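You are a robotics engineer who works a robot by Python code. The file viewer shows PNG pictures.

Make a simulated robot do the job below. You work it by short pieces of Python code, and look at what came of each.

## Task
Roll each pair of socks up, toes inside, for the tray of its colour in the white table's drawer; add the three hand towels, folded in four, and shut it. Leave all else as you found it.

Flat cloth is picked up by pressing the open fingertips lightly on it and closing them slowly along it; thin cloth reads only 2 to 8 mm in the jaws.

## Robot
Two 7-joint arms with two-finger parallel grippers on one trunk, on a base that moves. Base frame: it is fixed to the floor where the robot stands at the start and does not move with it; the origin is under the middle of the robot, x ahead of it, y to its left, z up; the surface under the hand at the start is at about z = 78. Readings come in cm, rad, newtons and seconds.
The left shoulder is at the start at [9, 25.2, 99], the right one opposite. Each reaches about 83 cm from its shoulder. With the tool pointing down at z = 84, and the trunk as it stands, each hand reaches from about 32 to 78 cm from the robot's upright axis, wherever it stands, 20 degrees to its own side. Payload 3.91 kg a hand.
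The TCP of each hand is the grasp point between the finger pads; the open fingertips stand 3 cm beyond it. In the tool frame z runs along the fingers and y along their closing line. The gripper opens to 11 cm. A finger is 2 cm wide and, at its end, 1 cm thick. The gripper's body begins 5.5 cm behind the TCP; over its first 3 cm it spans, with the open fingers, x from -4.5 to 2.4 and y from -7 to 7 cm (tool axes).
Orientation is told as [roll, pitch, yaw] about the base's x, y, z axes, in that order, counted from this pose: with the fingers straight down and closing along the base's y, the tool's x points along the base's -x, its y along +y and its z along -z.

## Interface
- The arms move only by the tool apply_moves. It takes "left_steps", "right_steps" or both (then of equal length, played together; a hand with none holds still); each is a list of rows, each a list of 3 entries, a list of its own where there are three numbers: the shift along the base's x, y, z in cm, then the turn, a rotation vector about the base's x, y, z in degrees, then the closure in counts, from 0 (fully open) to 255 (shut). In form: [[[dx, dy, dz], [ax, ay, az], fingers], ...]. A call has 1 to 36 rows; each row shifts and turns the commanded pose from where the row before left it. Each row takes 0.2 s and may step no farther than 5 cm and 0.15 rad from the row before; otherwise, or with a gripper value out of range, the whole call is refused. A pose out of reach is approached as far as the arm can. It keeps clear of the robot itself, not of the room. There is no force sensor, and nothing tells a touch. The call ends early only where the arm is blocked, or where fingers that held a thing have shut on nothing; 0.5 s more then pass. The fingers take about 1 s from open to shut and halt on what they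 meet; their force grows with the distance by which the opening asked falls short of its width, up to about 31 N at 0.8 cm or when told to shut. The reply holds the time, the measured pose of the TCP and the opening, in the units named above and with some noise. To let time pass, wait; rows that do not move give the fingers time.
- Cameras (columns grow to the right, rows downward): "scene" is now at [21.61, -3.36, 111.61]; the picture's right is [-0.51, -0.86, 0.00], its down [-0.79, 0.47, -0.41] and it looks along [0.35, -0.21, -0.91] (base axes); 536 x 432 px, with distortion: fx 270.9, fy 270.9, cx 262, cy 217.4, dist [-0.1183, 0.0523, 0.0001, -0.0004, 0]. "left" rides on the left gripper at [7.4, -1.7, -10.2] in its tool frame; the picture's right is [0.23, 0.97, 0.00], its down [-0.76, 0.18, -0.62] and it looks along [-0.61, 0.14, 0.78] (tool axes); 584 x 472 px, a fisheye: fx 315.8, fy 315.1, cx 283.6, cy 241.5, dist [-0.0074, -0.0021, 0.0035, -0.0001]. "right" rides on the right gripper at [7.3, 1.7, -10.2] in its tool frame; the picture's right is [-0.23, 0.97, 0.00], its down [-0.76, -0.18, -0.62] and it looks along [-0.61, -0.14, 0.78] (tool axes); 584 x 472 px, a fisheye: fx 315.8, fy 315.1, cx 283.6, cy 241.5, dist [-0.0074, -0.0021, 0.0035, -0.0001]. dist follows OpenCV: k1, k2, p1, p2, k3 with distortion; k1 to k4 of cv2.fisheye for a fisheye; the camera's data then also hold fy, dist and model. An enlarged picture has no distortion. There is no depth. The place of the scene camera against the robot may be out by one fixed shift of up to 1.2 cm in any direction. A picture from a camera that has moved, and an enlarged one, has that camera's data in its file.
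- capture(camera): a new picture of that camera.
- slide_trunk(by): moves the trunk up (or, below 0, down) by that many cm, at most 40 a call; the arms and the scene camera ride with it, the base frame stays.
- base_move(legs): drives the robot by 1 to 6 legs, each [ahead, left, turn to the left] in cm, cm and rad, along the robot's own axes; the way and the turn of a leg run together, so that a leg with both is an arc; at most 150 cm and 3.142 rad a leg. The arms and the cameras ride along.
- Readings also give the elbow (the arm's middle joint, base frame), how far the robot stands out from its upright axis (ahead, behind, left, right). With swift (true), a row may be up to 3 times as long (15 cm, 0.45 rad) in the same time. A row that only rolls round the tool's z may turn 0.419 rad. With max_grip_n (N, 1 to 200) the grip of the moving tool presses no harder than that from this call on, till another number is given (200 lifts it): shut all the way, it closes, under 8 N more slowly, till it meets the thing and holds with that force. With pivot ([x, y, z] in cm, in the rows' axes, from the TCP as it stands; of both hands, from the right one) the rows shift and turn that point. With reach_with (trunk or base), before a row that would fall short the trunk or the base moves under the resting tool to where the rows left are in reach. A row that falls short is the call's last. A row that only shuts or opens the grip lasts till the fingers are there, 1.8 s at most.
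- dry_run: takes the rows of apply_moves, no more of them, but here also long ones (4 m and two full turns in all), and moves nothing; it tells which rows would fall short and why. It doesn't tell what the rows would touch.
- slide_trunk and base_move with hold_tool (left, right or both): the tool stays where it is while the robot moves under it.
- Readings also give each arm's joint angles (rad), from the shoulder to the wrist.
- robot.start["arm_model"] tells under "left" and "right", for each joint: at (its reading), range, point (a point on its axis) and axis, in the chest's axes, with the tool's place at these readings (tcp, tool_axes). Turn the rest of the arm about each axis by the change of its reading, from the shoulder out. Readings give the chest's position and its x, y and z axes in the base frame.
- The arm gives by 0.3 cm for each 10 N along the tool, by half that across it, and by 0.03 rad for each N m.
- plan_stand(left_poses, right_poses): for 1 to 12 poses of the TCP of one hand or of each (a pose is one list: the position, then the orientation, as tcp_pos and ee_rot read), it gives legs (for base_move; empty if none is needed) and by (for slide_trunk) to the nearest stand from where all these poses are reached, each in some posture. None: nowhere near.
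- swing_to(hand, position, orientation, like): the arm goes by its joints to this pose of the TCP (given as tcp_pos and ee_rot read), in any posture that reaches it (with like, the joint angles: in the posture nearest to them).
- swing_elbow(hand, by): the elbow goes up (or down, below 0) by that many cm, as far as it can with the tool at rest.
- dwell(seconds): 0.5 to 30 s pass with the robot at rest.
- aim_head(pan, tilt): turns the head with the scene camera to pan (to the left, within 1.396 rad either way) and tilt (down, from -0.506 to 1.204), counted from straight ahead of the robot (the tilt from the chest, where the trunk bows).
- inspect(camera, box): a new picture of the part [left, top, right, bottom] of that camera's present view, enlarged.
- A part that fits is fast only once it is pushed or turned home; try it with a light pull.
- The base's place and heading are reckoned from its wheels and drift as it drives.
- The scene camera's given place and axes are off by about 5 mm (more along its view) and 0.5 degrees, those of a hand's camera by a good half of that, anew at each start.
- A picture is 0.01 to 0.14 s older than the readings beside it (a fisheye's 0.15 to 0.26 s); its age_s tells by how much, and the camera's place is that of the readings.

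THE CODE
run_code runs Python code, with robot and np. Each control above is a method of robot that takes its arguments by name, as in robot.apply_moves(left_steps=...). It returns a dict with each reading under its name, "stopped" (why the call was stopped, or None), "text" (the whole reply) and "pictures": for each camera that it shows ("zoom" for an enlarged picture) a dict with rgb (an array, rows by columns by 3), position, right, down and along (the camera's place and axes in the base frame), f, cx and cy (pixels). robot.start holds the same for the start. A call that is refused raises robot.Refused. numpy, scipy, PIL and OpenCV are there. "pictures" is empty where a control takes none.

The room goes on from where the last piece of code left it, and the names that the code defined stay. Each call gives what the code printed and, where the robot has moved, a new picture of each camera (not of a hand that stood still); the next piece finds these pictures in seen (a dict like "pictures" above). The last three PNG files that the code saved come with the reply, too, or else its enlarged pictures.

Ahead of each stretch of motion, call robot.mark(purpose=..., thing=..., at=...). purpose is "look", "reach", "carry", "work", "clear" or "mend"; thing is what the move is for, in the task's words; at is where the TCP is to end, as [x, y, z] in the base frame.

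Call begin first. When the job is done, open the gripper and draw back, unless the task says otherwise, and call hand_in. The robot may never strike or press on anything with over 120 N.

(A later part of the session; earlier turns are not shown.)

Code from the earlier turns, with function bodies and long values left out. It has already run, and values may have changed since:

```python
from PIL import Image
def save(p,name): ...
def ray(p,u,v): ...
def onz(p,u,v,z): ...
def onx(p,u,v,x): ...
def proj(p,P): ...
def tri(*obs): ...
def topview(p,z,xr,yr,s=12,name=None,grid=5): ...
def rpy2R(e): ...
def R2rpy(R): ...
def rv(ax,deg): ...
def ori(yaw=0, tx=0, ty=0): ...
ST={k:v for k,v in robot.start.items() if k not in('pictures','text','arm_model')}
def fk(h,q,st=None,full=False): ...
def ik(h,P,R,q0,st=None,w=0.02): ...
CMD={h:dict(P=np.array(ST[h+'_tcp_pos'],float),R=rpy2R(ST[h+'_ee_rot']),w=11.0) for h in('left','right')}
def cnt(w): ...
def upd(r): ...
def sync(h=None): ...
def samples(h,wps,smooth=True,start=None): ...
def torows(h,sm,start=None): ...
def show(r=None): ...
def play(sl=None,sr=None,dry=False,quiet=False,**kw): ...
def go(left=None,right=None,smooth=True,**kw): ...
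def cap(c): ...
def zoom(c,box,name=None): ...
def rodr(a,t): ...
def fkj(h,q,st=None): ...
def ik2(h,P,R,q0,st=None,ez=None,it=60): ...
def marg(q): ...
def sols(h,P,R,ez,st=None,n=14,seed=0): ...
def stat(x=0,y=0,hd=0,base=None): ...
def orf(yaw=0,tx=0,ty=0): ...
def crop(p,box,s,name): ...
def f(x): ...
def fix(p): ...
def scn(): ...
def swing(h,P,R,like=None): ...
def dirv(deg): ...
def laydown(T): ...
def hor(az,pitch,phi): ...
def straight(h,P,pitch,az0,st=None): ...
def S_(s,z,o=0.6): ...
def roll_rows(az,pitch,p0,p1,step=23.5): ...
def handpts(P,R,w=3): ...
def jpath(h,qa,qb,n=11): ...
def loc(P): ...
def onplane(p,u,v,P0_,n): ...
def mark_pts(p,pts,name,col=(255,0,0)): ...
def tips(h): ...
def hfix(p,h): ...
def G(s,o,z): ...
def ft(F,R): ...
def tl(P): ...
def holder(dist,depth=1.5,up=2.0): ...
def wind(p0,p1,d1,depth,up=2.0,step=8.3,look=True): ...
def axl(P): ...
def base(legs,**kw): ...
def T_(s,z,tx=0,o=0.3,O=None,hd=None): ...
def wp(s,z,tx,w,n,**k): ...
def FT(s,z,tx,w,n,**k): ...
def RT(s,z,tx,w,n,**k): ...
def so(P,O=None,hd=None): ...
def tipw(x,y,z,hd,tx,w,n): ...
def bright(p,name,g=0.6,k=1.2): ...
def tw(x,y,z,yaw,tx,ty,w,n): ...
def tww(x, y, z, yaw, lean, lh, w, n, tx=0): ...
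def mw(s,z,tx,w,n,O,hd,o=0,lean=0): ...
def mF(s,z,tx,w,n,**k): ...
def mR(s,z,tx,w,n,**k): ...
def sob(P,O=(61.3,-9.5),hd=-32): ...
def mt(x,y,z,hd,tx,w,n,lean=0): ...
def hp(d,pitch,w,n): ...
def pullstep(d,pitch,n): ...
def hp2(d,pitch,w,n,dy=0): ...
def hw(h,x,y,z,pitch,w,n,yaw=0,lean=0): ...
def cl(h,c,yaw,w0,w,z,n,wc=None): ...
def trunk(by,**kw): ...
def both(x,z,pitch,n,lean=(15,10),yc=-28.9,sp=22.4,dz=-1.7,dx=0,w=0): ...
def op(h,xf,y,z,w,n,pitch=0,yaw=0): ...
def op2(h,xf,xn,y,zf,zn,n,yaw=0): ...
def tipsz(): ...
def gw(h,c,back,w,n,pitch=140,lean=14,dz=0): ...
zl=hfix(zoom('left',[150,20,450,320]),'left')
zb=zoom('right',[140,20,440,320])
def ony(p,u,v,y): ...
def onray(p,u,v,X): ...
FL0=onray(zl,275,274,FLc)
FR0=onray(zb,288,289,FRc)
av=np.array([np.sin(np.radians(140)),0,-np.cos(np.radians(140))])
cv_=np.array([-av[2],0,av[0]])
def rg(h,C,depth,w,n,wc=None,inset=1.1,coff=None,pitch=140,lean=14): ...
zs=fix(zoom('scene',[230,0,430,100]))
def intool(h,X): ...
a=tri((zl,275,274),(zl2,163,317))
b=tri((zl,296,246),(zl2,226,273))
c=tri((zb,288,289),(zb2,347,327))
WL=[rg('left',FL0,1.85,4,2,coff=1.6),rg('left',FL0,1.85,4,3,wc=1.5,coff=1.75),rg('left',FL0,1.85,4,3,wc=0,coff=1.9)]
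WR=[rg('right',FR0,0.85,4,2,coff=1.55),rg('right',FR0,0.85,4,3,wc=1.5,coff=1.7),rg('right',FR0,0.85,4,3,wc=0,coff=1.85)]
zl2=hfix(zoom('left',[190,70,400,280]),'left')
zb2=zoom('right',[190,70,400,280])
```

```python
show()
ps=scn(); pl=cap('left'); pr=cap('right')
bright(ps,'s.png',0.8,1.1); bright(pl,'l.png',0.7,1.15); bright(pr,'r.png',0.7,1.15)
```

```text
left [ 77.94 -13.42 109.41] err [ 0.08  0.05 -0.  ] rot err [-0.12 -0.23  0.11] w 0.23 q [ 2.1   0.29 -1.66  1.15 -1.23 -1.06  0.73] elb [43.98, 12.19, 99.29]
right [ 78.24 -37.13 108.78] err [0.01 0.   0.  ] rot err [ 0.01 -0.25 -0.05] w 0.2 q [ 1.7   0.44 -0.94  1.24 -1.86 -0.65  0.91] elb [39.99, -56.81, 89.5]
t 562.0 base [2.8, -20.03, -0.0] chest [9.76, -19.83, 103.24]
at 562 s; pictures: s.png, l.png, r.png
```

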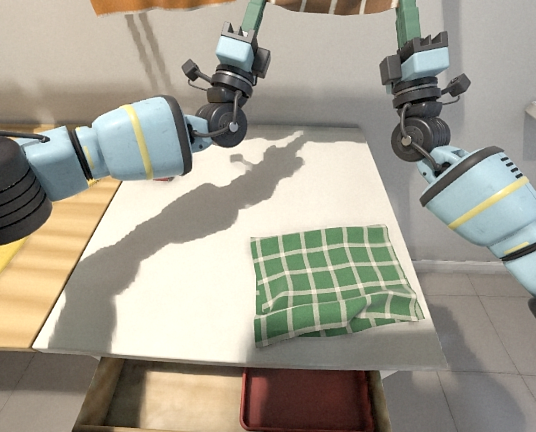

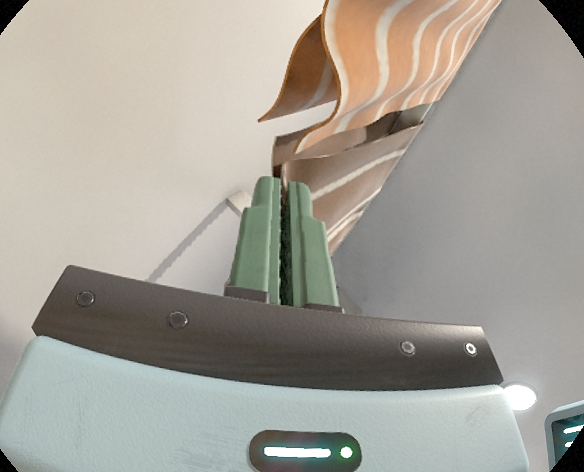

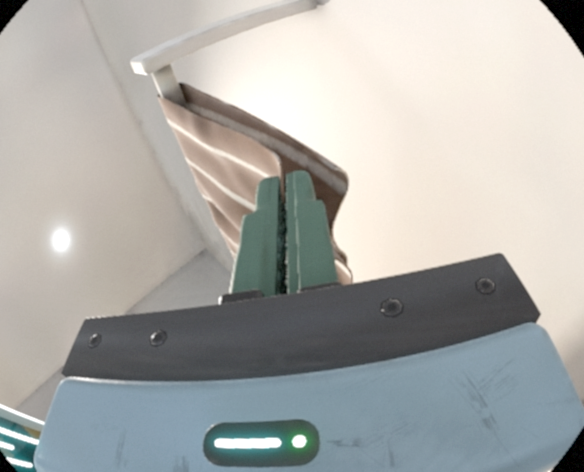

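```python
print(ST['stands out'],ST['trunk travel left (down, up)'])
for dx in (8,11,14):
    r=robot.dry_run(left_steps=[[[dx,0,0],[0,0,0],255]],right_steps=[[[dx,0,0],[0,0,0],255]])
    print(dx,r['text'])
tipsz()
print(robot.start['arm_model']['left'])
```

```text
[78.0, 32.0, 39.0, 45.0] [-28.2, 23.2]
8 left hand would fall short: row 1 (row 1: the arm is stretched; short by 0.4 cm and 0.0 rad; the last pose is in reach with the trunk moved by -5.0 cm; with reach_with the robot looks for a place from which the rows are in reach)
11 left hand would fall short: row 1 (row 1: the arm is stretched; short by 3.4 cm and 0.0 rad; the last pose is in reach with the trunk moved by -15.0 cm; with reach_with the robot looks for a place from which the rows are in reach)
right hand would fall short: row 1 (row 1: the arm is stretched; short by 2.3 cm and 0.0 rad; the last pose is in reach with the trunk moved by -10.0 cm; with reach_with the robot looks for a place from which the rows are in reach)
14 left hand would fall short: row 1 (row 1: the arm is stretched; short by 6.5 cm and 0.0 rad; no clear posture reaches the last pose from here; it does with the base 10.0 cm ahead and 0.0 to the left and the trunk moved by -15.0; with reach_with the robot looks for a place from which the rows are in reach)
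right hand would fall short: row 1 (row 1: the arm is stretched; short by 5.3 cm and 0.0 rad; no clear posture reaches the last pose from here; it does with the base 10.0 cm ahead and 0.0 to the left; with reach_with the robot looks for a place from which the rows are in reach)
left [ 79.71 -14.14 111.72] [ 79.89 -14.14 111.58]
right [ 80.18 -36.41 110.95] [ 80.03 -36.41 111.08]
{'at': [2.26055, 0.34715, -1.32331, 1.93348, -1.42209, 1.79071, -1.53292], 'range': [[-1.15192, 2.96706], [-0.40143, 2.56563], [-2.56563, 2.56563], [0.03491, 2.51327], [-2.86234, 2.86234], [-2.00713, 2.00713], [-3.00197, 3.00197]], 'point': [[2.0, 18.2, 0.0], [2.0, 25.2, 0.0], [9.24, 28.6, 5.97], [26.44, 33.79, 21.11], [26.95, 24.21, 24.79], [23.5, 3.88, 28.15], [26.75, 3.83, 23.71]], 'axis': [[0.0, -1.0, 0.0], [-0.6364, 0.0, 0.7714], [-0.7253, -0.3403, -0.5984], [0.6813, -0.2304, -0.6948], [0.1652, 0.9731, -0.1607], [0.8062, -0.0394, 0.5904], [-0.5905, 0.0093, 0.807]], 'slides': [False, False, False, False, False, False, False], 'tcp': [34.72, 3.7, 12.82], 'tool_axes': [[-0.807, 0.0014, -0.5905], [0.0067, 1.0, -0.0067], [0.5905, -0.0093, -0.807]]}
at 562 s; pictures: scene
```

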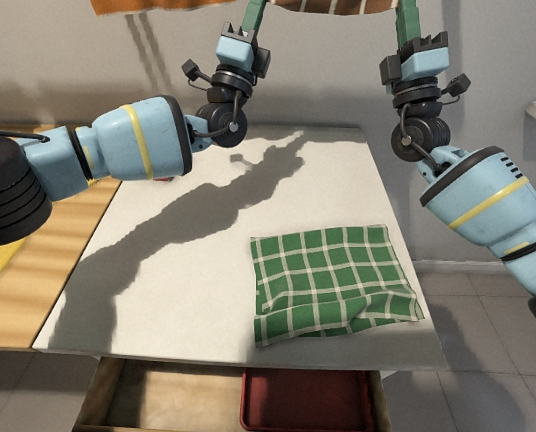

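```python
def bb(x,z,pitch,n,yc=-25.25,sp=22.6,lean=(14,14),dz=0,dx=0,w=0):
    return both(x,z,pitch,n,lean,yc,sp,dz,dx,w)
path=[bb(76,112.3,133,3,sp=22.4,dz=-0.5),bb(68,115.5,112,5,sp=22.6)]
full=path+[bb(58,120,80,6,sp=22.8),bb(51,122,60,5,sp=23)]
go([p[0] for p in full],[p[1] for p in full],dry=True)
robot.mark(purpose='carry',thing='brown hand towel',at=[float(v) for v in path[-1][0][0]])
go([p[0] for p in path],[p[1] for p in path])
tipsz()
```

```text
left rows 19 max step 2.08 max deg 5.33
right rows 19 max step 2.08 max deg 5.33
left hand would fall short: row 15, 16, 17, 18, 19 (row 15: the arm would meet the robot's body; short by 1.2 cm and 0.052 rad; the last pose is in reach with the trunk moved by 10.0 cm; with reach_with the robot looks for a place from which the rows are in reach)
left [ 65.3  -13.18 114.35] err [-0.    0.04 -0.06] rot err [-0.04 -0.26  0.09] w 0.23 q [ 2.28  0.58 -1.53  2.   -0.27 -1.17  0.01] elb [40.6, 21.21, 105.4]
right [ 65.26 -37.31 114.39] err [-0.04 -0.03 -0.02] rot err [-0.25 -0.27 -0.09] w 0.2 q [ 1.79  0.78 -0.93  2.09 -0.19 -0.86 -0.38] elb [35.5, -66.82, 94.31]
t 564.5 base [2.79, -20.03, -0.0] chest [9.75, -19.83, 103.28]
left [ 67.95 -13.9  115.56] [ 68.04 -13.9  115.35]
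right [ 67.99 -36.58 115.4 ] [ 67.92 -36.58 115.58]
at 565 s; pictures: scene, right, left
```

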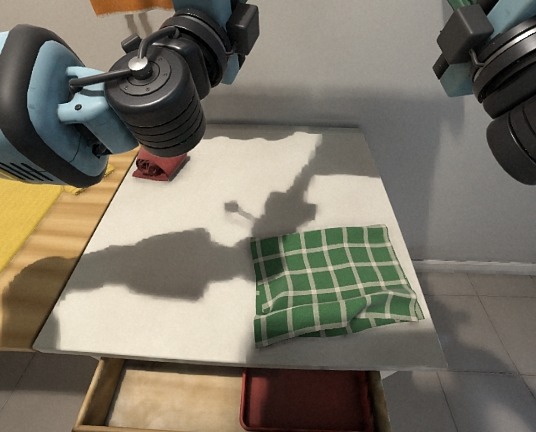

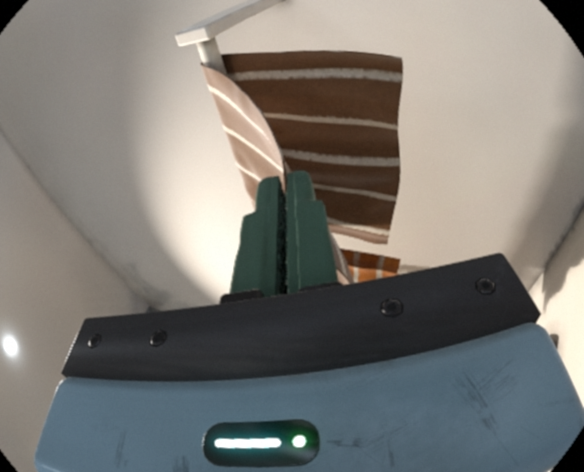

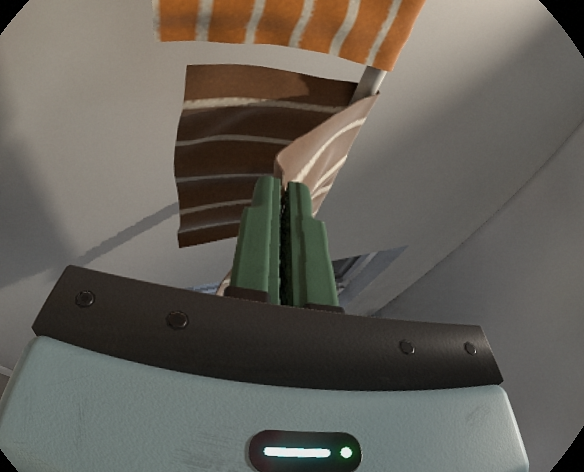

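```python
for x,z,p,l in [(50,112,55,14),(46,112,55,14),(46,112,40,14),(46,120,50,25),(50,120,50,25),(48,114,45,20),(44,112,40,20)]:
    path=[bb((68+x)/2,(115.5+z)/2,(112+p)/2,6,sp=22.8,lean=((14+l)/2,)*2),bb(x,z,p,6,sp=23,lean=(l,l))]
    print(x,z,p,l); go([q[0] for q in path],[q[1] for q in path],dry=True)
```

```text
50 112 55 14
left rows 12 max step 1.58 max deg 4.75
right rows 12 max step 1.58 max deg 4.75
left hand would fall short: row 11, 12 (row 11: the arm would meet the robot's body; short by 1.4 cm and 0.087 rad; the last pose is in reach with the trunk moved by 5.0 cm; with reach_with the robot looks for a place from which the rows are in reach)
46 112 55 14
left rows 12 max step 1.92 max deg 4.75
right rows 12 max step 1.92 max deg 4.75
left hand would fall short: row 9, 10, 11, 12 (row 9: the arm would meet the robot's body; short by 0.4 cm and 0.017 rad; the last pose is in reach with the trunk moved by 10.0 cm; with reach_with the robot looks for a place from which the rows are in reach)
46 112 40 14
left rows 12 max step 1.93 max deg 6.0
right rows 12 max step 1.93 max deg 6.0
left hand would fall short: row 8, 9, 10, 11, 12 (row 8: the arm would meet the robot's body; short by 0.3 cm and 0.017 rad; the last pose is in reach with the trunk moved by 10.0 cm; with reach_with the robot looks for a place from which the rows are in reach)
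46 120 50 25
left rows 12 max step 2.01 max deg 5.25
right rows 12 max step 2.01 max deg 5.25
left hand would fall short: row 8, 9, 10, 11, 12 (row 8: the arm would meet the robot's body; short by 1.9 cm and 0.087 rad; the last pose is in reach with the trunk moved by 15.0 cm; with reach_with the robot looks for a place from which the rows are in reach)
50 120 50 25
left rows 12 max step 1.7 max deg 5.25
right rows 12 max step 1.7 max deg 5.25
left hand would fall short: row 8, 9, 10, 11, 12 (row 8: the arm would meet the robot's body; short by 0.5 cm and 0.035 rad; the last pose is in reach with the trunk moved by 10.0 cm; with reach_with the robot looks for a place from which the rows are in reach)
48 114 45 20
left rows 12 max step 1.76 max deg 5.61
right rows 12 max step 1.76 max deg 5.61
left hand would fall short: row 9, 10, 11, 12 (row 9: the arm would meet the robot's body; short by 1.0 cm and 0.07 rad; the last pose is in reach with the trunk moved by 10.0 cm; with reach_with the robot looks for a place from which the rows are in reach)
44 112 40 20
left rows 12 max step 2.09 max deg 6.02
right rows 12 max step 2.09 max deg 6.02
left hand would fall short: row 8, 9, 10, 11, 12 (row 8: the arm would meet the robot's body; short by 0.7 cm and 0.035 rad; the last pose is in reach with the trunk moved by 10.0 cm; with reach_with the robot looks for a place from which the rows are in reach)
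at 565 s; pictures: scene
```

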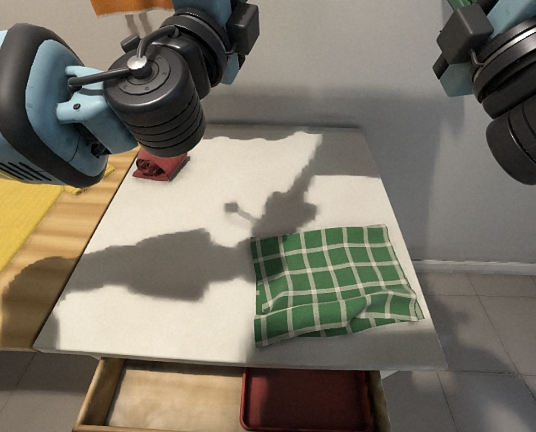

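```python
path=[bb(65,118,92,4,sp=22.8),bb(62,120.5,72,4,sp=23)]
r=go([q[0] for q in path],[q[1] for q in path],dry=True)
if 'short' not in r['text']:
    robot.mark(purpose='carry',thing='brown hand towel',at=[45,-14,121])
    go([q[0] for q in path],[q[1] for q in path],quiet=True)
    base([[-15.5,0,0]])
    show(); tipsz()
```

```text
left rows 8 max step 1.21 max deg 5.0
right rows 8 max step 1.21 max deg 5.0
every row is in reach
base None [-12.42, -19.78, -0.003] [60.0, 32.0, 47.0, 53.0]
left [ 43.67 -13.08 121.41] err [0. 0. 0.] rot err [0. 0. 0.] w 0.23 q [ 2.64  0.55 -1.31  1.93  0.96 -1.38 -0.31] elb [22.3, 20.19, 116.29]
right [ 43.62 -37.59 121.44] err [0. 0. 0.] rot err [0. 0. 0.] w 0.2 q [ 2.31  0.73 -0.87  2.01  0.96 -1.49 -0.63] elb [21.58, -65.7, 107.6]
t 569.1 base [-12.42, -19.78, -0.003] chest [-5.85, -19.88, 103.33]
left [ 46.48 -13.81 120.63] [ 46.41 -13.81 120.41]
right [ 46.36 -36.86 120.45] [ 46.42 -36.86 120.64]
at 569 s; pictures: scene, right, left
```

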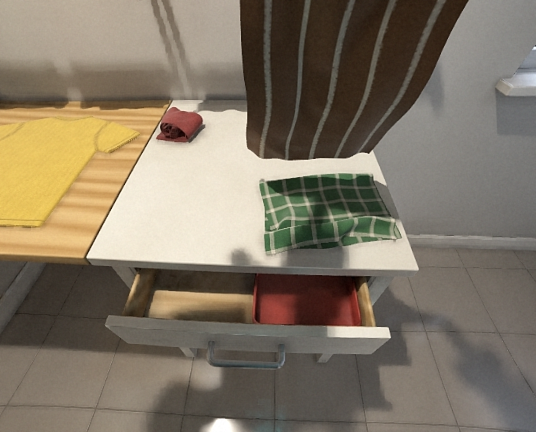

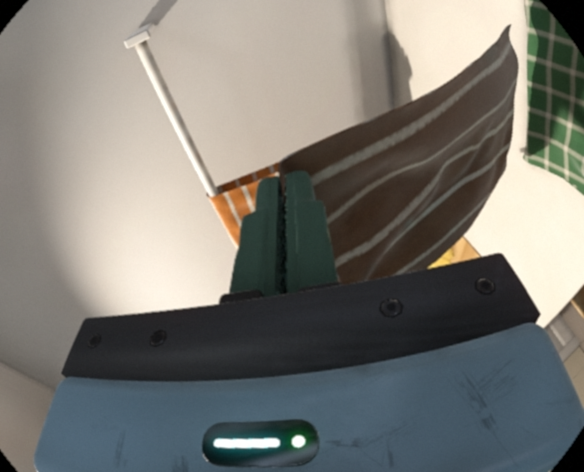

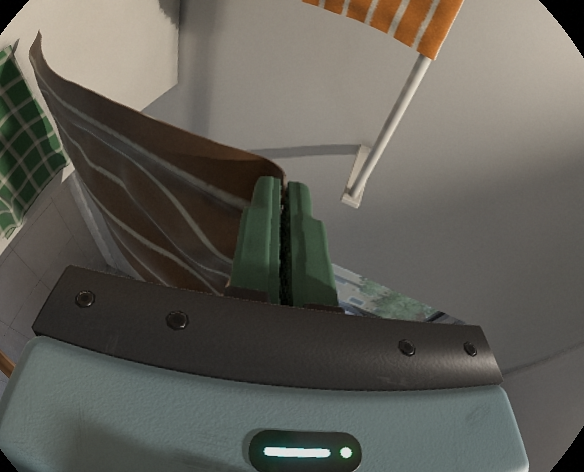

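```python
robot.mark(purpose='carry',thing='brown hand towel',at=[44,6,121])
base([[0,19.5,0]])
tipsz()
ps=scn(); pl=hfix(cap('left'),'left'); pr=hfix(cap('right'),'right')
bright(ps,'s.png',0.8,1.1); bright(pl,'l.png',0.7,1.15); bright(pr,'r.png',0.7,1.15)
```

```text
base None [-12.65, -0.49, 0.003] [60.0, 32.0, 47.0, 53.0]
left [ 46.35   5.69 120.59] [ 46.28   5.69 120.37]
right [ 46.33 -17.36 120.42] [ 46.4  -17.36 120.61]
at 572 s; pictures: scene, right, left, s.png, l.png, r.png
```

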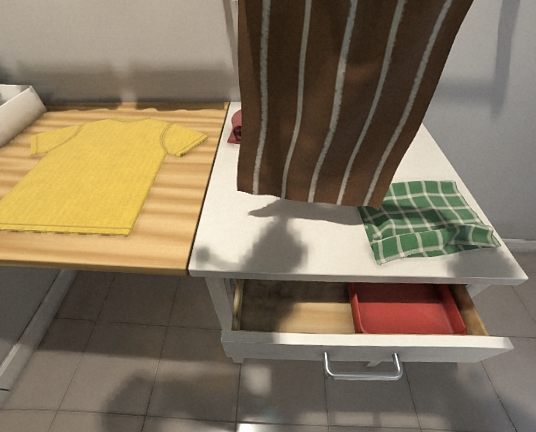

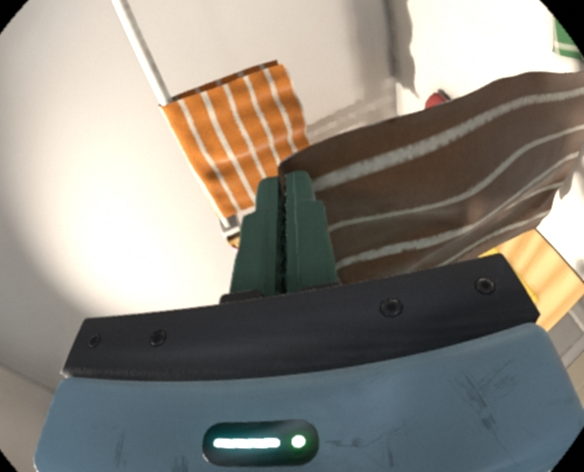

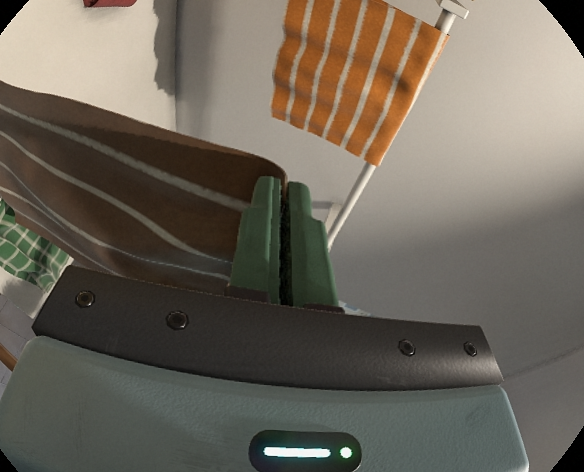

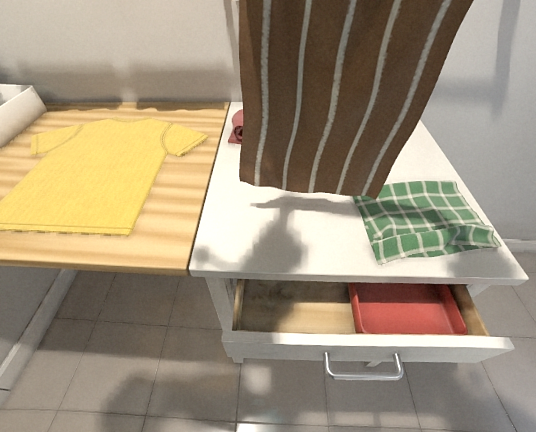

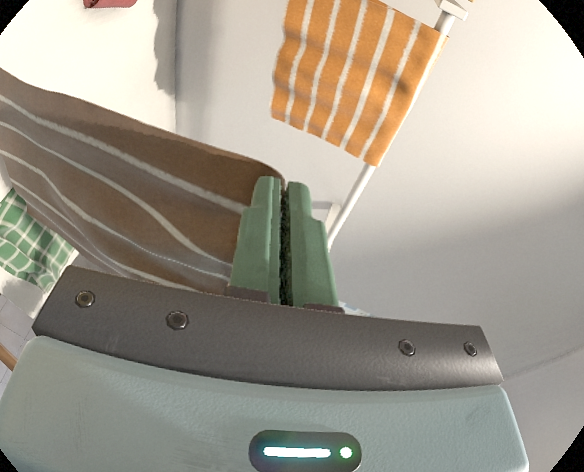

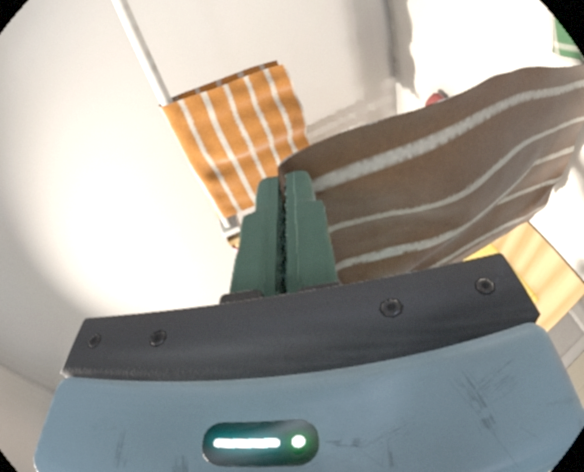

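```python
r=robot.dwell(seconds=3);upd(r)
ps=scn()
Image.fromarray(ps['rgb']).resize((1072,864),Image.BICUBIC).save('s.png')
print(ps['position'])
```

```text
[ 11.53  -0.92 117.89]
at 577 s; pictures: scene, s.png
```

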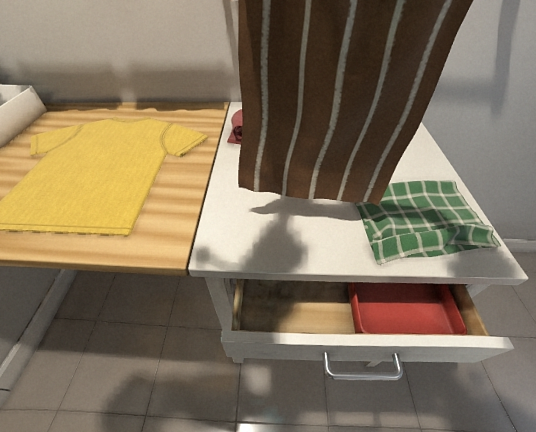

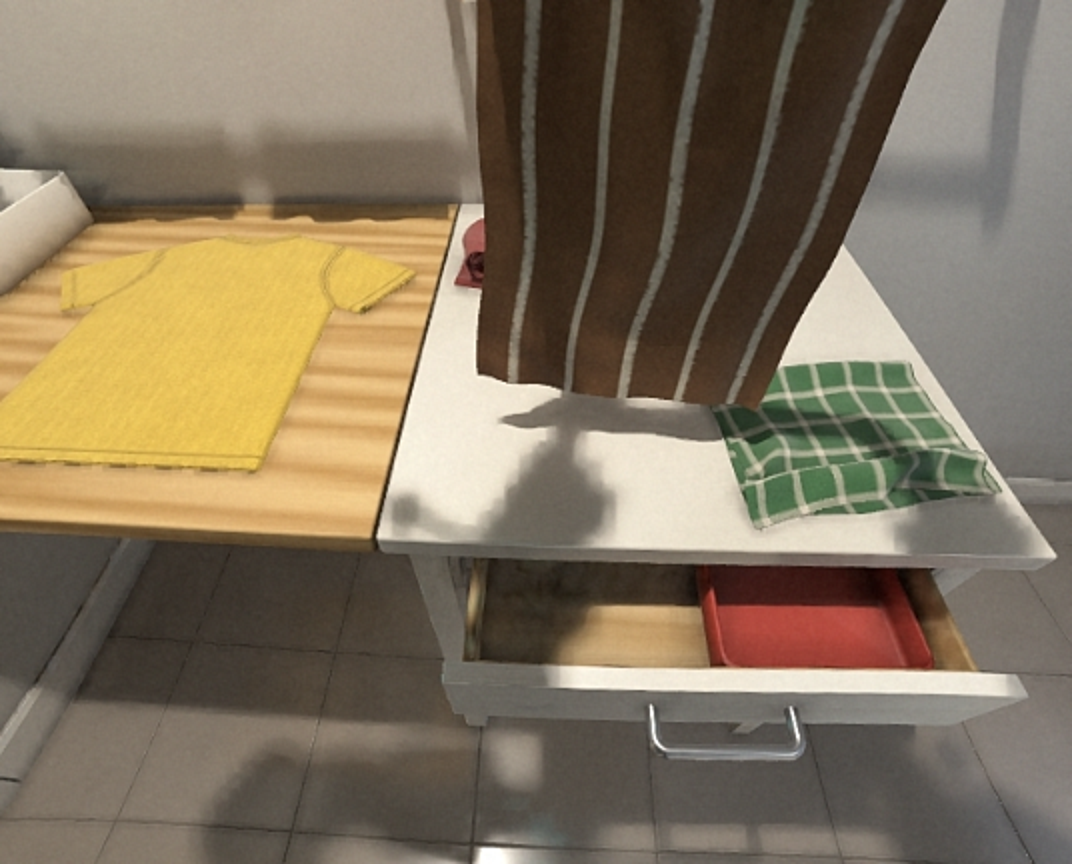

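```python
for nm,(u,v) in dict(BL=(478,373),BR=(757,408),mid=(622,398)).items():
    print(nm,[onx(ps,u/2,v/2,x).round(1) for x in (45,47,49)])
for nm,(u,v) in dict(tFL=(379,540),tFR=(1055,555),tBL=(459,205),gNL=(757,529),gNR=(1000,490),gFR=(910,362),gL=(713,408)).items():
    print(nm,onz(ps,u/2,v/2,78.2).round(1))
pl=hfix(cap('left'),'left'); pr=hfix(cap('right'),'right')
bright(pl,'l.png',0.7,1.15); bright(pr,'r.png',0.7,1.15)
```

```text
BL [array([45. ,  6.5, 86.9]), array([47. ,  6.9, 85.1]), array([49. ,  7.3, 83.2])]
BR [array([ 45. , -17.5,  85.3]), array([ 47. , -18.5,  83.3]), array([ 49. , -19.5,  81.4])]
mid [array([45. , -5.9, 85.2]), array([47. , -6.2, 83.3]), array([49. , -6.5, 81.3])]
tFL [33.1 13.6 78.2]
tFR [ 37.1 -44.4  78.2]
tBL [93.8 18.1 78.2]
gNL [ 37.4 -18.5  78.2]
gNR [ 43.8 -43.1  78.2]
gFR [ 62.  -41.2  78.2]
gL [ 51.8 -16.4  78.2]
at 577 s; pictures: l.png, r.png
```

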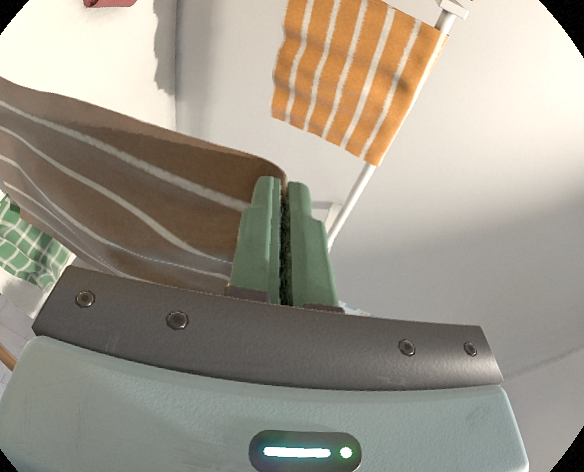

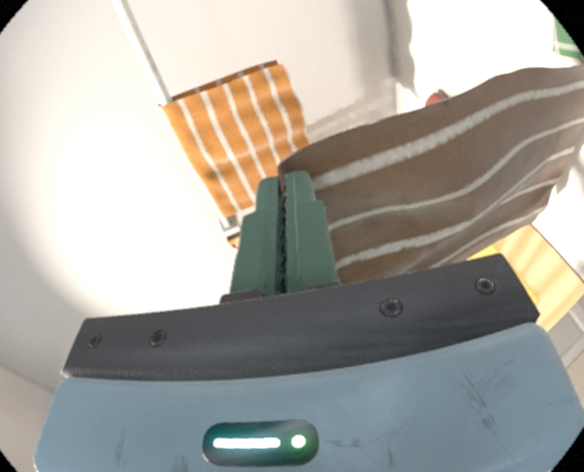

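```python
def b2(x,z,pitch,n,yc=-0.8,sp=23.2,lean=(14,14),dz=0,dx=-0.0,w=0):
    return both(x,z,pitch,n,lean,yc,sp,dz,dx,w)
for x0,p,l in [(36,72,14),(36,55,14),(36,55,25),(36,72,25),(36,85,25),(38,60,25)]:
    path=[b2(x0,116.8,p,8,lean=(l,l)),b2(x0+6,113.6,p,4,lean=(l,l)),b2(x0+14,105.5,p,5,lean=(l,l))]
    print(x0,p,l); go([q[0] for q in path],[q[1] for q in path],dry=True)
```

```text
36 72 14
left rows 17 max step 3.05 max deg 0.05
right rows 17 max step 3.05 max deg 0.02
left hand would fall short: row 1, 2, 3, 4, 5 (row 1: the arm would meet the robot's body; short by 0.8 cm and 0.0 rad; another posture of the arm reaches the last pose; with reach_with the robot looks for a place from which the rows are in reach)
right hand would fall short: row 5, 6, 7, 8 (row 5: the arm would meet the robot's body; short by 0.9 cm and 0.0 rad; another posture of the arm reaches the last pose; with reach_with the robot looks for a place from which the rows are in reach)
36 55 14
left rows 17 max step 2.96 max deg 2.16
right rows 17 max step 2.97 max deg 2.12
left hand would fall short: row 1, 2, 3, 4, 5, 6, 7 (row 1: the arm would meet the robot's body; short by 1.1 cm and 0.017 rad; another posture of the arm reaches the last pose; with reach_with the robot looks for a place from which the rows are in reach)
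right hand would fall short: row 5, 6, 7, 8 (row 5: the arm would meet the robot's body; short by 1.0 cm and 0.035 rad; another posture of the arm reaches the last pose; with reach_with the robot looks for a place from which the rows are in reach)
36 55 25
left rows 17 max step 2.98 max deg 2.57
right rows 17 max step 2.9 max deg 2.51
left hand would fall short: row 1, 2, 3, 4, 5, 6 (row 1: the arm would meet the robot's body; short by 1.0 cm and 0.017 rad; another posture of the arm reaches the last pose; with reach_with the robot looks for a place from which the rows are in reach)
36 72 25
left rows 17 max step 3.05 max deg 1.39
right rows 17 max step 2.98 max deg 1.35
left hand would fall short: row 1, 2, 3, 4, 5 (row 1: the arm would meet the robot's body; short by 0.5 cm and 0.0 rad; another posture of the arm reaches the last pose; with reach_with the robot looks for a place from which the rows are in reach)
36 85 25
left rows 17 max step 3.09 max deg 2.11
right rows 17 max step 3.02 max deg 2.12
left hand would fall short: row 2, 3 (row 2: the arm would meet the robot's body; short by 2.0 cm and 0.035 rad; another posture of the arm reaches the last pose; with reach_with the robot looks for a place from which the rows are in reach)
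38 60 25
left rows 17 max step 2.63 max deg 2.07
right rows 17 max step 2.59 max deg 2.01
left hand would fall short: row 1, 2, 3, 4, 5 (row 1: the arm would meet the robot's body; short by 0.3 cm and 0.0 rad; another posture of the arm reaches the last pose; with reach_with the robot looks for a place from which the rows are in reach)
at 577 s; pictures: scene
```

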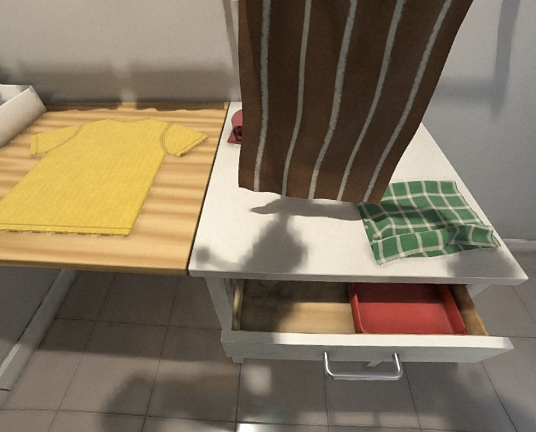

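```python
def laypath(x0,L,yc,sp,dzt=0,zt=78.2,hang=37.0):
    f=lambda x,z,p,n:b2(x,z-dzt,p,n,yc=yc,sp=sp)
    return [f(x0-3.5,zt+hang+1.3,66,8),f(x0+3,zt+hang-1.7,66,4),f(x0+11,zt+hang-9.5,64,5),f(x0+L/2+0.3,zt+L/2-1.2,60,6)]
for dzt in (8,12):
    pre=[b2(46.3,120.5-dzt,72,4,yc=-5.8,sp=23)]
    path=pre+laypath(39,38.5,-0.8,23.2,dzt)+[b2(50,88-dzt,52,5),b2(39.5,79-dzt,45,6)]
    print(dzt); go([q[0] for q in path],[q[1] for q in path],dry=True)
```

```text
8
left rows 38 max step 2.71 max deg 1.6
right rows 38 max step 2.71 max deg 1.6
every row is in reach
12
left rows 38 max step 3.86 max deg 1.6
right rows 38 max step 3.88 max deg 1.6
left hand would fall short: row 6 (row 6: joint 4 at its end (1 is at the shoulder); short by 1.1 cm and 0.017 rad; another posture of the arm reaches the last pose; with reach_with the robot looks for a place from which the rows are in reach)
right hand would fall short: row 6 (row 6: joint 4 at its end (1 is at the shoulder); short by 2.1 cm and 0.017 rad; another posture of the arm reaches the last pose; with reach_with the robot looks for a place from which the rows are in reach)
at 577 s; pictures: scene
```

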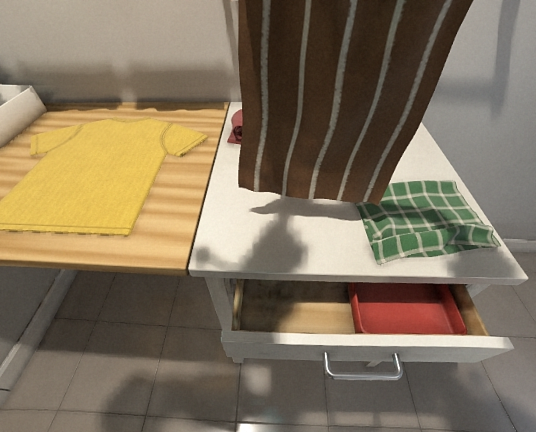

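```python
robot.mark(purpose='carry',thing='brown hand towel',at=[44,6,121])
w0={h:dict(CMD[h]) for h in CMD}
trunk(8,hold_tool='both'); tipsz()
f=lambda x,z,p,n:b2(x,z,p,n,yc=-0.8,sp=23.2)
path=[f(44,119.8,71,4),f(37.5,117.6,67,7),f(36,116.8,66,5)]
rest=[f(42,113.5,66,5),f(50,105.7,64,6),f(57.5,97.6,60,6)]
go([q[0] for q in path+rest],[q[1] for q in path+rest],dry=True)
```

```text
trunk None [-7.2, -0.75, 110.5] [0.8649, 0.0026, -0.5019] [60.0, 30.0, 48.0, 55.0] [-36.2, 15.2]
left [ 46.41   5.51 120.59] [ 46.34   5.51 120.37]
right [ 46.36 -17.57 120.37] [ 46.43 -17.57 120.56]
left rows 33 max step 1.97 max deg 0.67
right rows 33 max step 1.97 max deg 0.67
every row is in reach
at 579 s; pictures: scene
```

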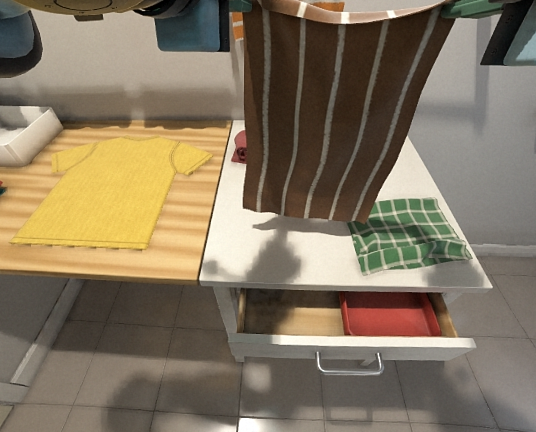

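```python
f=lambda x,z,p,n:b2(x,z,p,n,yc=-0.9,sp=23.6)
path=[b2(44,119.8,71,4,yc=-4.6,sp=23.2),b2(38,117.8,67,7,yc=-1.6,sp=23.5),f(36,116.8,66,6),f(36.3,116.5,66,2),f(42,113.5,66,5),f(50,105.7,64,6),f(56.5,98.8,60,6)]
robot.mark(purpose='work',thing='brown hand towel',at=[float(v) for v in path[-1][0][0]])
go([q[0] for q in path],[q[1] for q in path]); tipsz()
ps=scn()
Image.fromarray(ps['rgb']).resize((1072,864),Image.BICUBIC).save('s.png')
```

```text
left [ 53.87  11.66 100.23] err [-0.11  0.03 -0.03] rot err [ 0.04 -0.17 -0.3 ] w 0.23 q [ 2.1   0.67 -1.58  1.81  0.63 -0.95 -0.25] elb [22.19, 42.9, 109.81]
right [ 53.96 -13.38 100.3 ] err [-0.02  0.05  0.04] rot err [-0.09 -0.19  0.07] w 0.2 q [ 1.79  0.64 -1.18  1.82  0.57 -1.1  -0.51] elb [22.0, -43.38, 102.41]
t 586.9 base [-12.25, -0.67, 0.005] chest [-7.28, -0.75, 110.71]
left [56.45 10.92 98.88] [56.33 10.92 98.68]
right [ 56.44 -12.65  98.76] [ 56.53 -12.65  98.94]
at 587 s; pictures: scene, right, left, s.png
```

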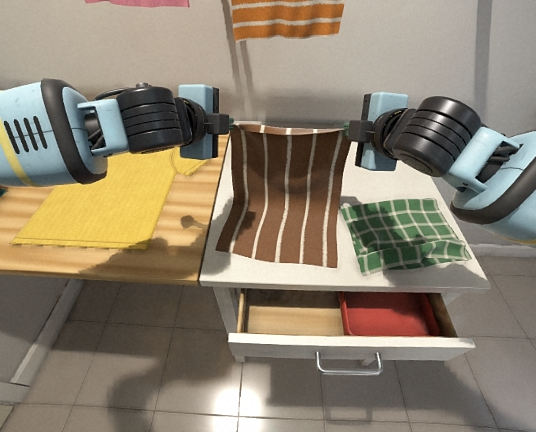

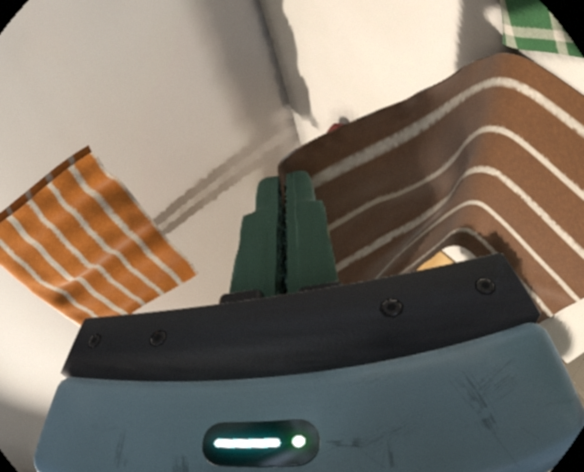

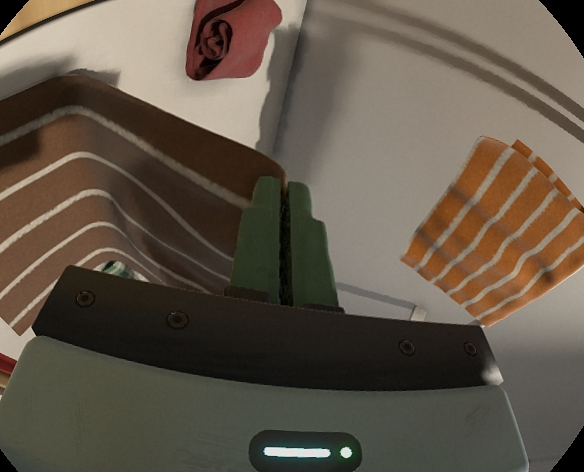

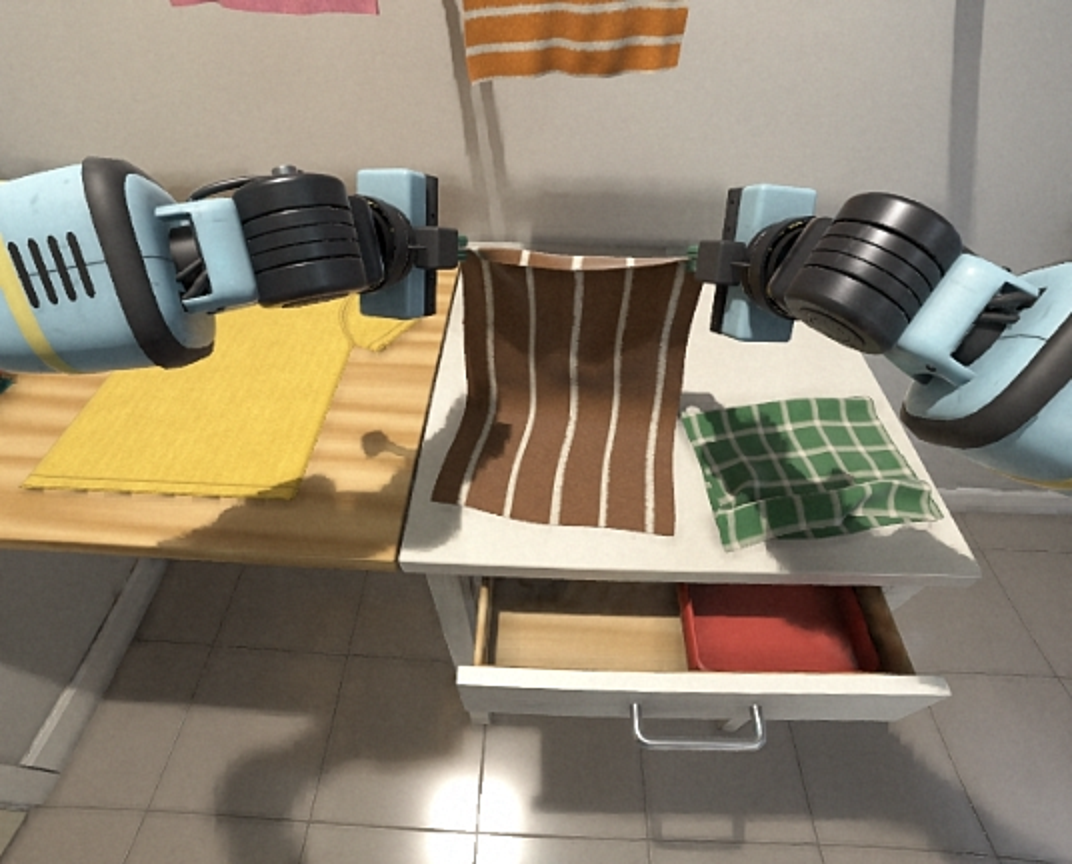

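```python
for nm,(u,v) in dict(NL=(431,499),NR=(676,535),mid=(553,524),tFL=(399,561),tFR=(978,573)).items():
    print(nm,onz(ps,u/2,v/2,78.3).round(1))
z=fix(zoom('scene',[195,150,375,290]))
topview(z,78.3,(32,62),(-20,18),s=24,name='t.png');
pl=hfix(cap('left'),'left'); pr=hfix(cap('right'),'right')
```

```text
NL [40.8 12.3 78.3]
NR [ 39.  -13.4  78.3]
mid [39.1 -0.8 78.3]
tFL [33.2 13.9 78.3]
tFR [ 37.2 -44.1  78.3]
at 587 s; pictures: t.png
```

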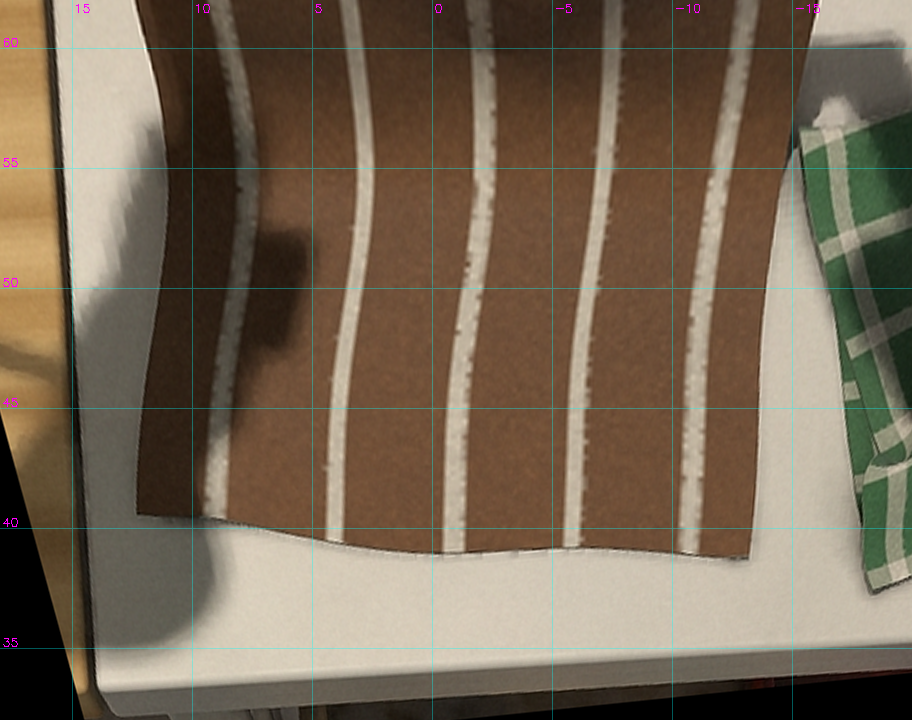

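```python
def f2(x,z,p,n,yc,sk=0.9,sp=23.6,w=0,lean=14):
    return hw('left',x+sk,yc+sp/2,z,p,w,n,0,lean),hw('right',x-sk,yc-sp/2,z,p,w,n,0,lean)
path=[f2(60,95.2,58,4,-0.9,0.3),f2(56,93.6,56,4,-0.7,0.6),f2(50,89.6,53,5,-0.3),f2(44.8,84.0,50,5,0.1),f2(41.8,80.6,48,4,0.25)]
r=go([q[0] for q in path],[q[1] for q in path],dry=True)
if 'short' not in r['text']:
    robot.mark(purpose='work',thing='brown hand towel',at=[float(v) for v in path[-1][0][0]])
    go([q[0] for q in path],[q[1] for q in path]); tipsz()
    ps=scn(); z=fix(zoom('scene',[185,160,375,300])); save(z,'s.png')
```

```text
left rows 22 max step 1.99 max deg 0.6
right rows 22 max step 1.84 max deg 0.6
every row is in reach
left [40.51 12.76 82.59] err [-0.03 -0.02  0.04] rot err [-0.12 -0.22 -0.07] w 0.23 q [ 1.77  0.8  -1.7   2.13  0.33 -1.06  0.01] elb [18.19, 46.29, 101.42]
right [ 38.71 -12.27  82.6 ] err [-0.03  0.01  0.05] rot err [-0.17  0.12  0.14] w 0.2 q [ 1.44  0.75 -1.34  2.18  0.29 -1.23 -0.21] elb [16.0, -46.39, 94.2]
t 592.4 base [-12.25, -0.67, 0.005] chest [-7.25, -0.75, 110.71]
left [42.76 12.03 80.74] [42.6  12.03 80.57]
right [ 40.8  -11.55  80.57] [ 40.93 -11.54  80.72]
at 593 s; pictures: scene, right, left, s.png
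```

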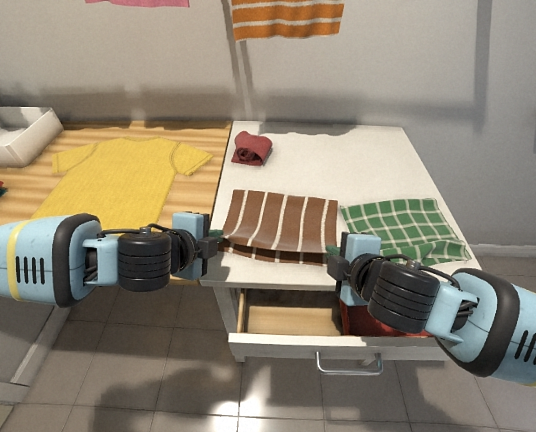

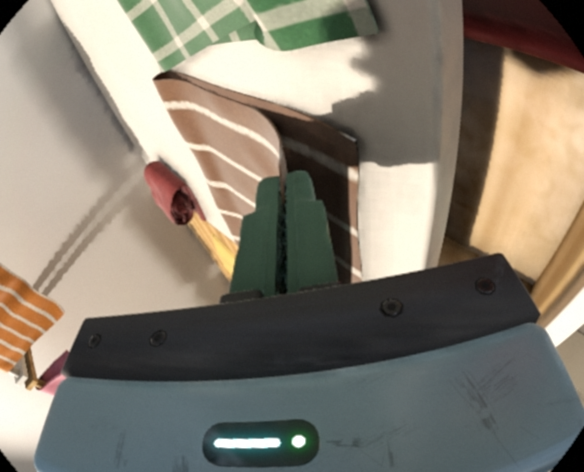

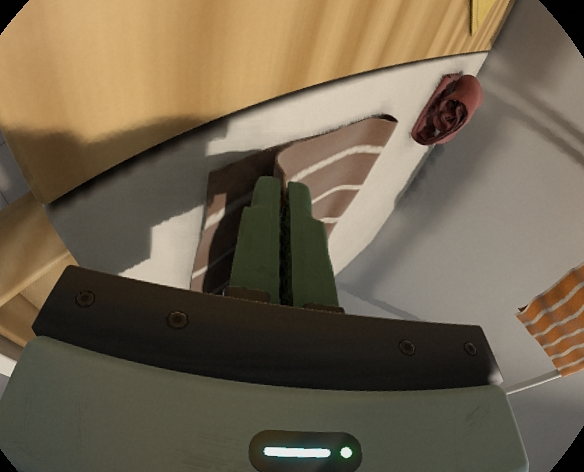

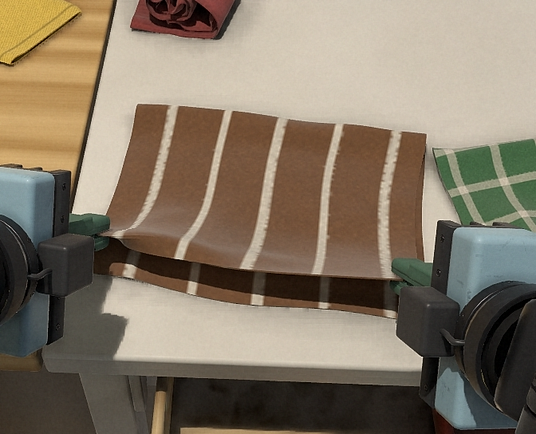

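```python
pl=hfix(cap('left'),'left'); pr=hfix(cap('right'),'right')
print('L lower corner',onz(pl,209,172,78.4).round(2),'R lower corner',onz(pr,357,140,77.9).round(2))
for u,v in [(130,279),(196,293),(257,305),(323,308),(388,316)]: print('low',onz(z,u,v,78.3).round(1))
for (u,v),zz in [((117,237),81),((183,258),81),((247,270),81),((316,274),81),((384,279),81)]: print('up',onz(z,u,v,zz).round(1))
print('fold',onz(z,137,103,78.8).round(1),onz(z,426,133,78.8).round(1))
zl=zoom('left',[190,90,370,235]); bright(zl,'l.png',0.6,1.2)
zr=zoom('right',[210,90,390,235]); bright(zr,'r.png',0.6,1.2)
```

```text
L lower corner [39.99 13.45 78.4 ] R lower corner [ 38.44 -13.8   77.9 ]
low [40.3  8.8 78.3]
low [39.6  3.7 78.3]
low [39.  -0.9 78.3]
low [39.2 -5.8 78.3]
low [ 39.  -10.6  78.3]
up [42.2  9.9 81. ]
up [40.8  4.7 81. ]
up [40.2 -0.  81. ]
up [40.3 -5.  81. ]
up [40.4 -9.9 81. ]
fold [59.2 11.6 78.8] [ 58.  -14.7  78.8]
at 593 s; pictures: l.png, r.png
```

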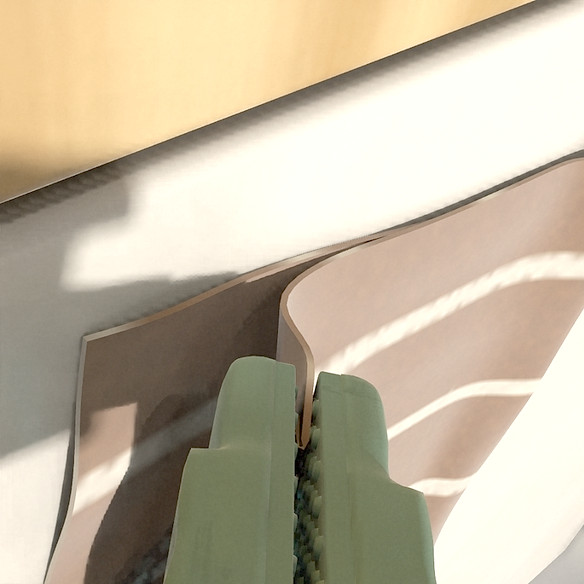

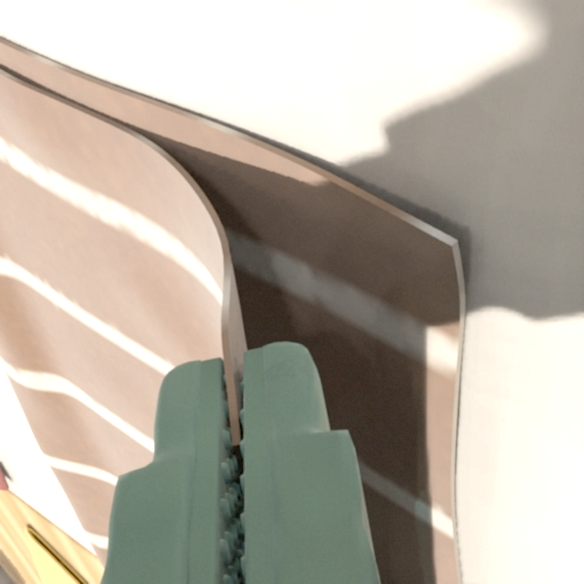

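```python
def f3(dx,dz,p,w,n):
    return hw('left',41.1+dx,11.55,79.3+dz,p,w,n,0,14),hw('right',39.65+dx,-12.25,78.95+dz,p,w,n,0,14)
a=[f3(0.3,0.5,48,0,3),f3(0,0,48,0,2)]
b=[f3(0.2,0.6,48,1.6,3),f3(-1.6,1.6,48,2.2,3),f3(-2.5,5,54,2.6,3)]
robot.mark(purpose='work',thing='brown hand towel',at=[float(v) for v in a[-1][0][0]])
go([q[0] for q in a],[q[1] for q in a],quiet=True)
robot.mark(purpose='clear',thing='brown hand towel',at=[float(v) for v in b[-1][0][0]])
go([q[0] for q in b],[q[1] for q in b])
ps=scn(); z=fix(zoom('scene',[185,160,375,300])); save(z,'s.png')
```

```text
left [36.18 12.25 86.1 ] err [-0.07 -0.03  0.09] rot err [ 0.05  0.03 -0.07] w 2.61 q [ 1.76  0.83 -1.7   2.33  0.19 -1.24  0.07] elb [17.49, 47.09, 101.51]
right [ 34.76 -12.86  85.69] err [-0.04  0.12  0.03] rot err [-0.14  0.19  0.21] w 2.48 q [ 1.41  0.8  -1.35  2.37  0.14 -1.33 -0.16] elb [14.58, -47.8, 94.31]
t 597.1 base [-12.25, -0.66, 0.005] chest [-7.26, -0.75, 110.73]
at 597 s; pictures: scene, right, left, s.png
```

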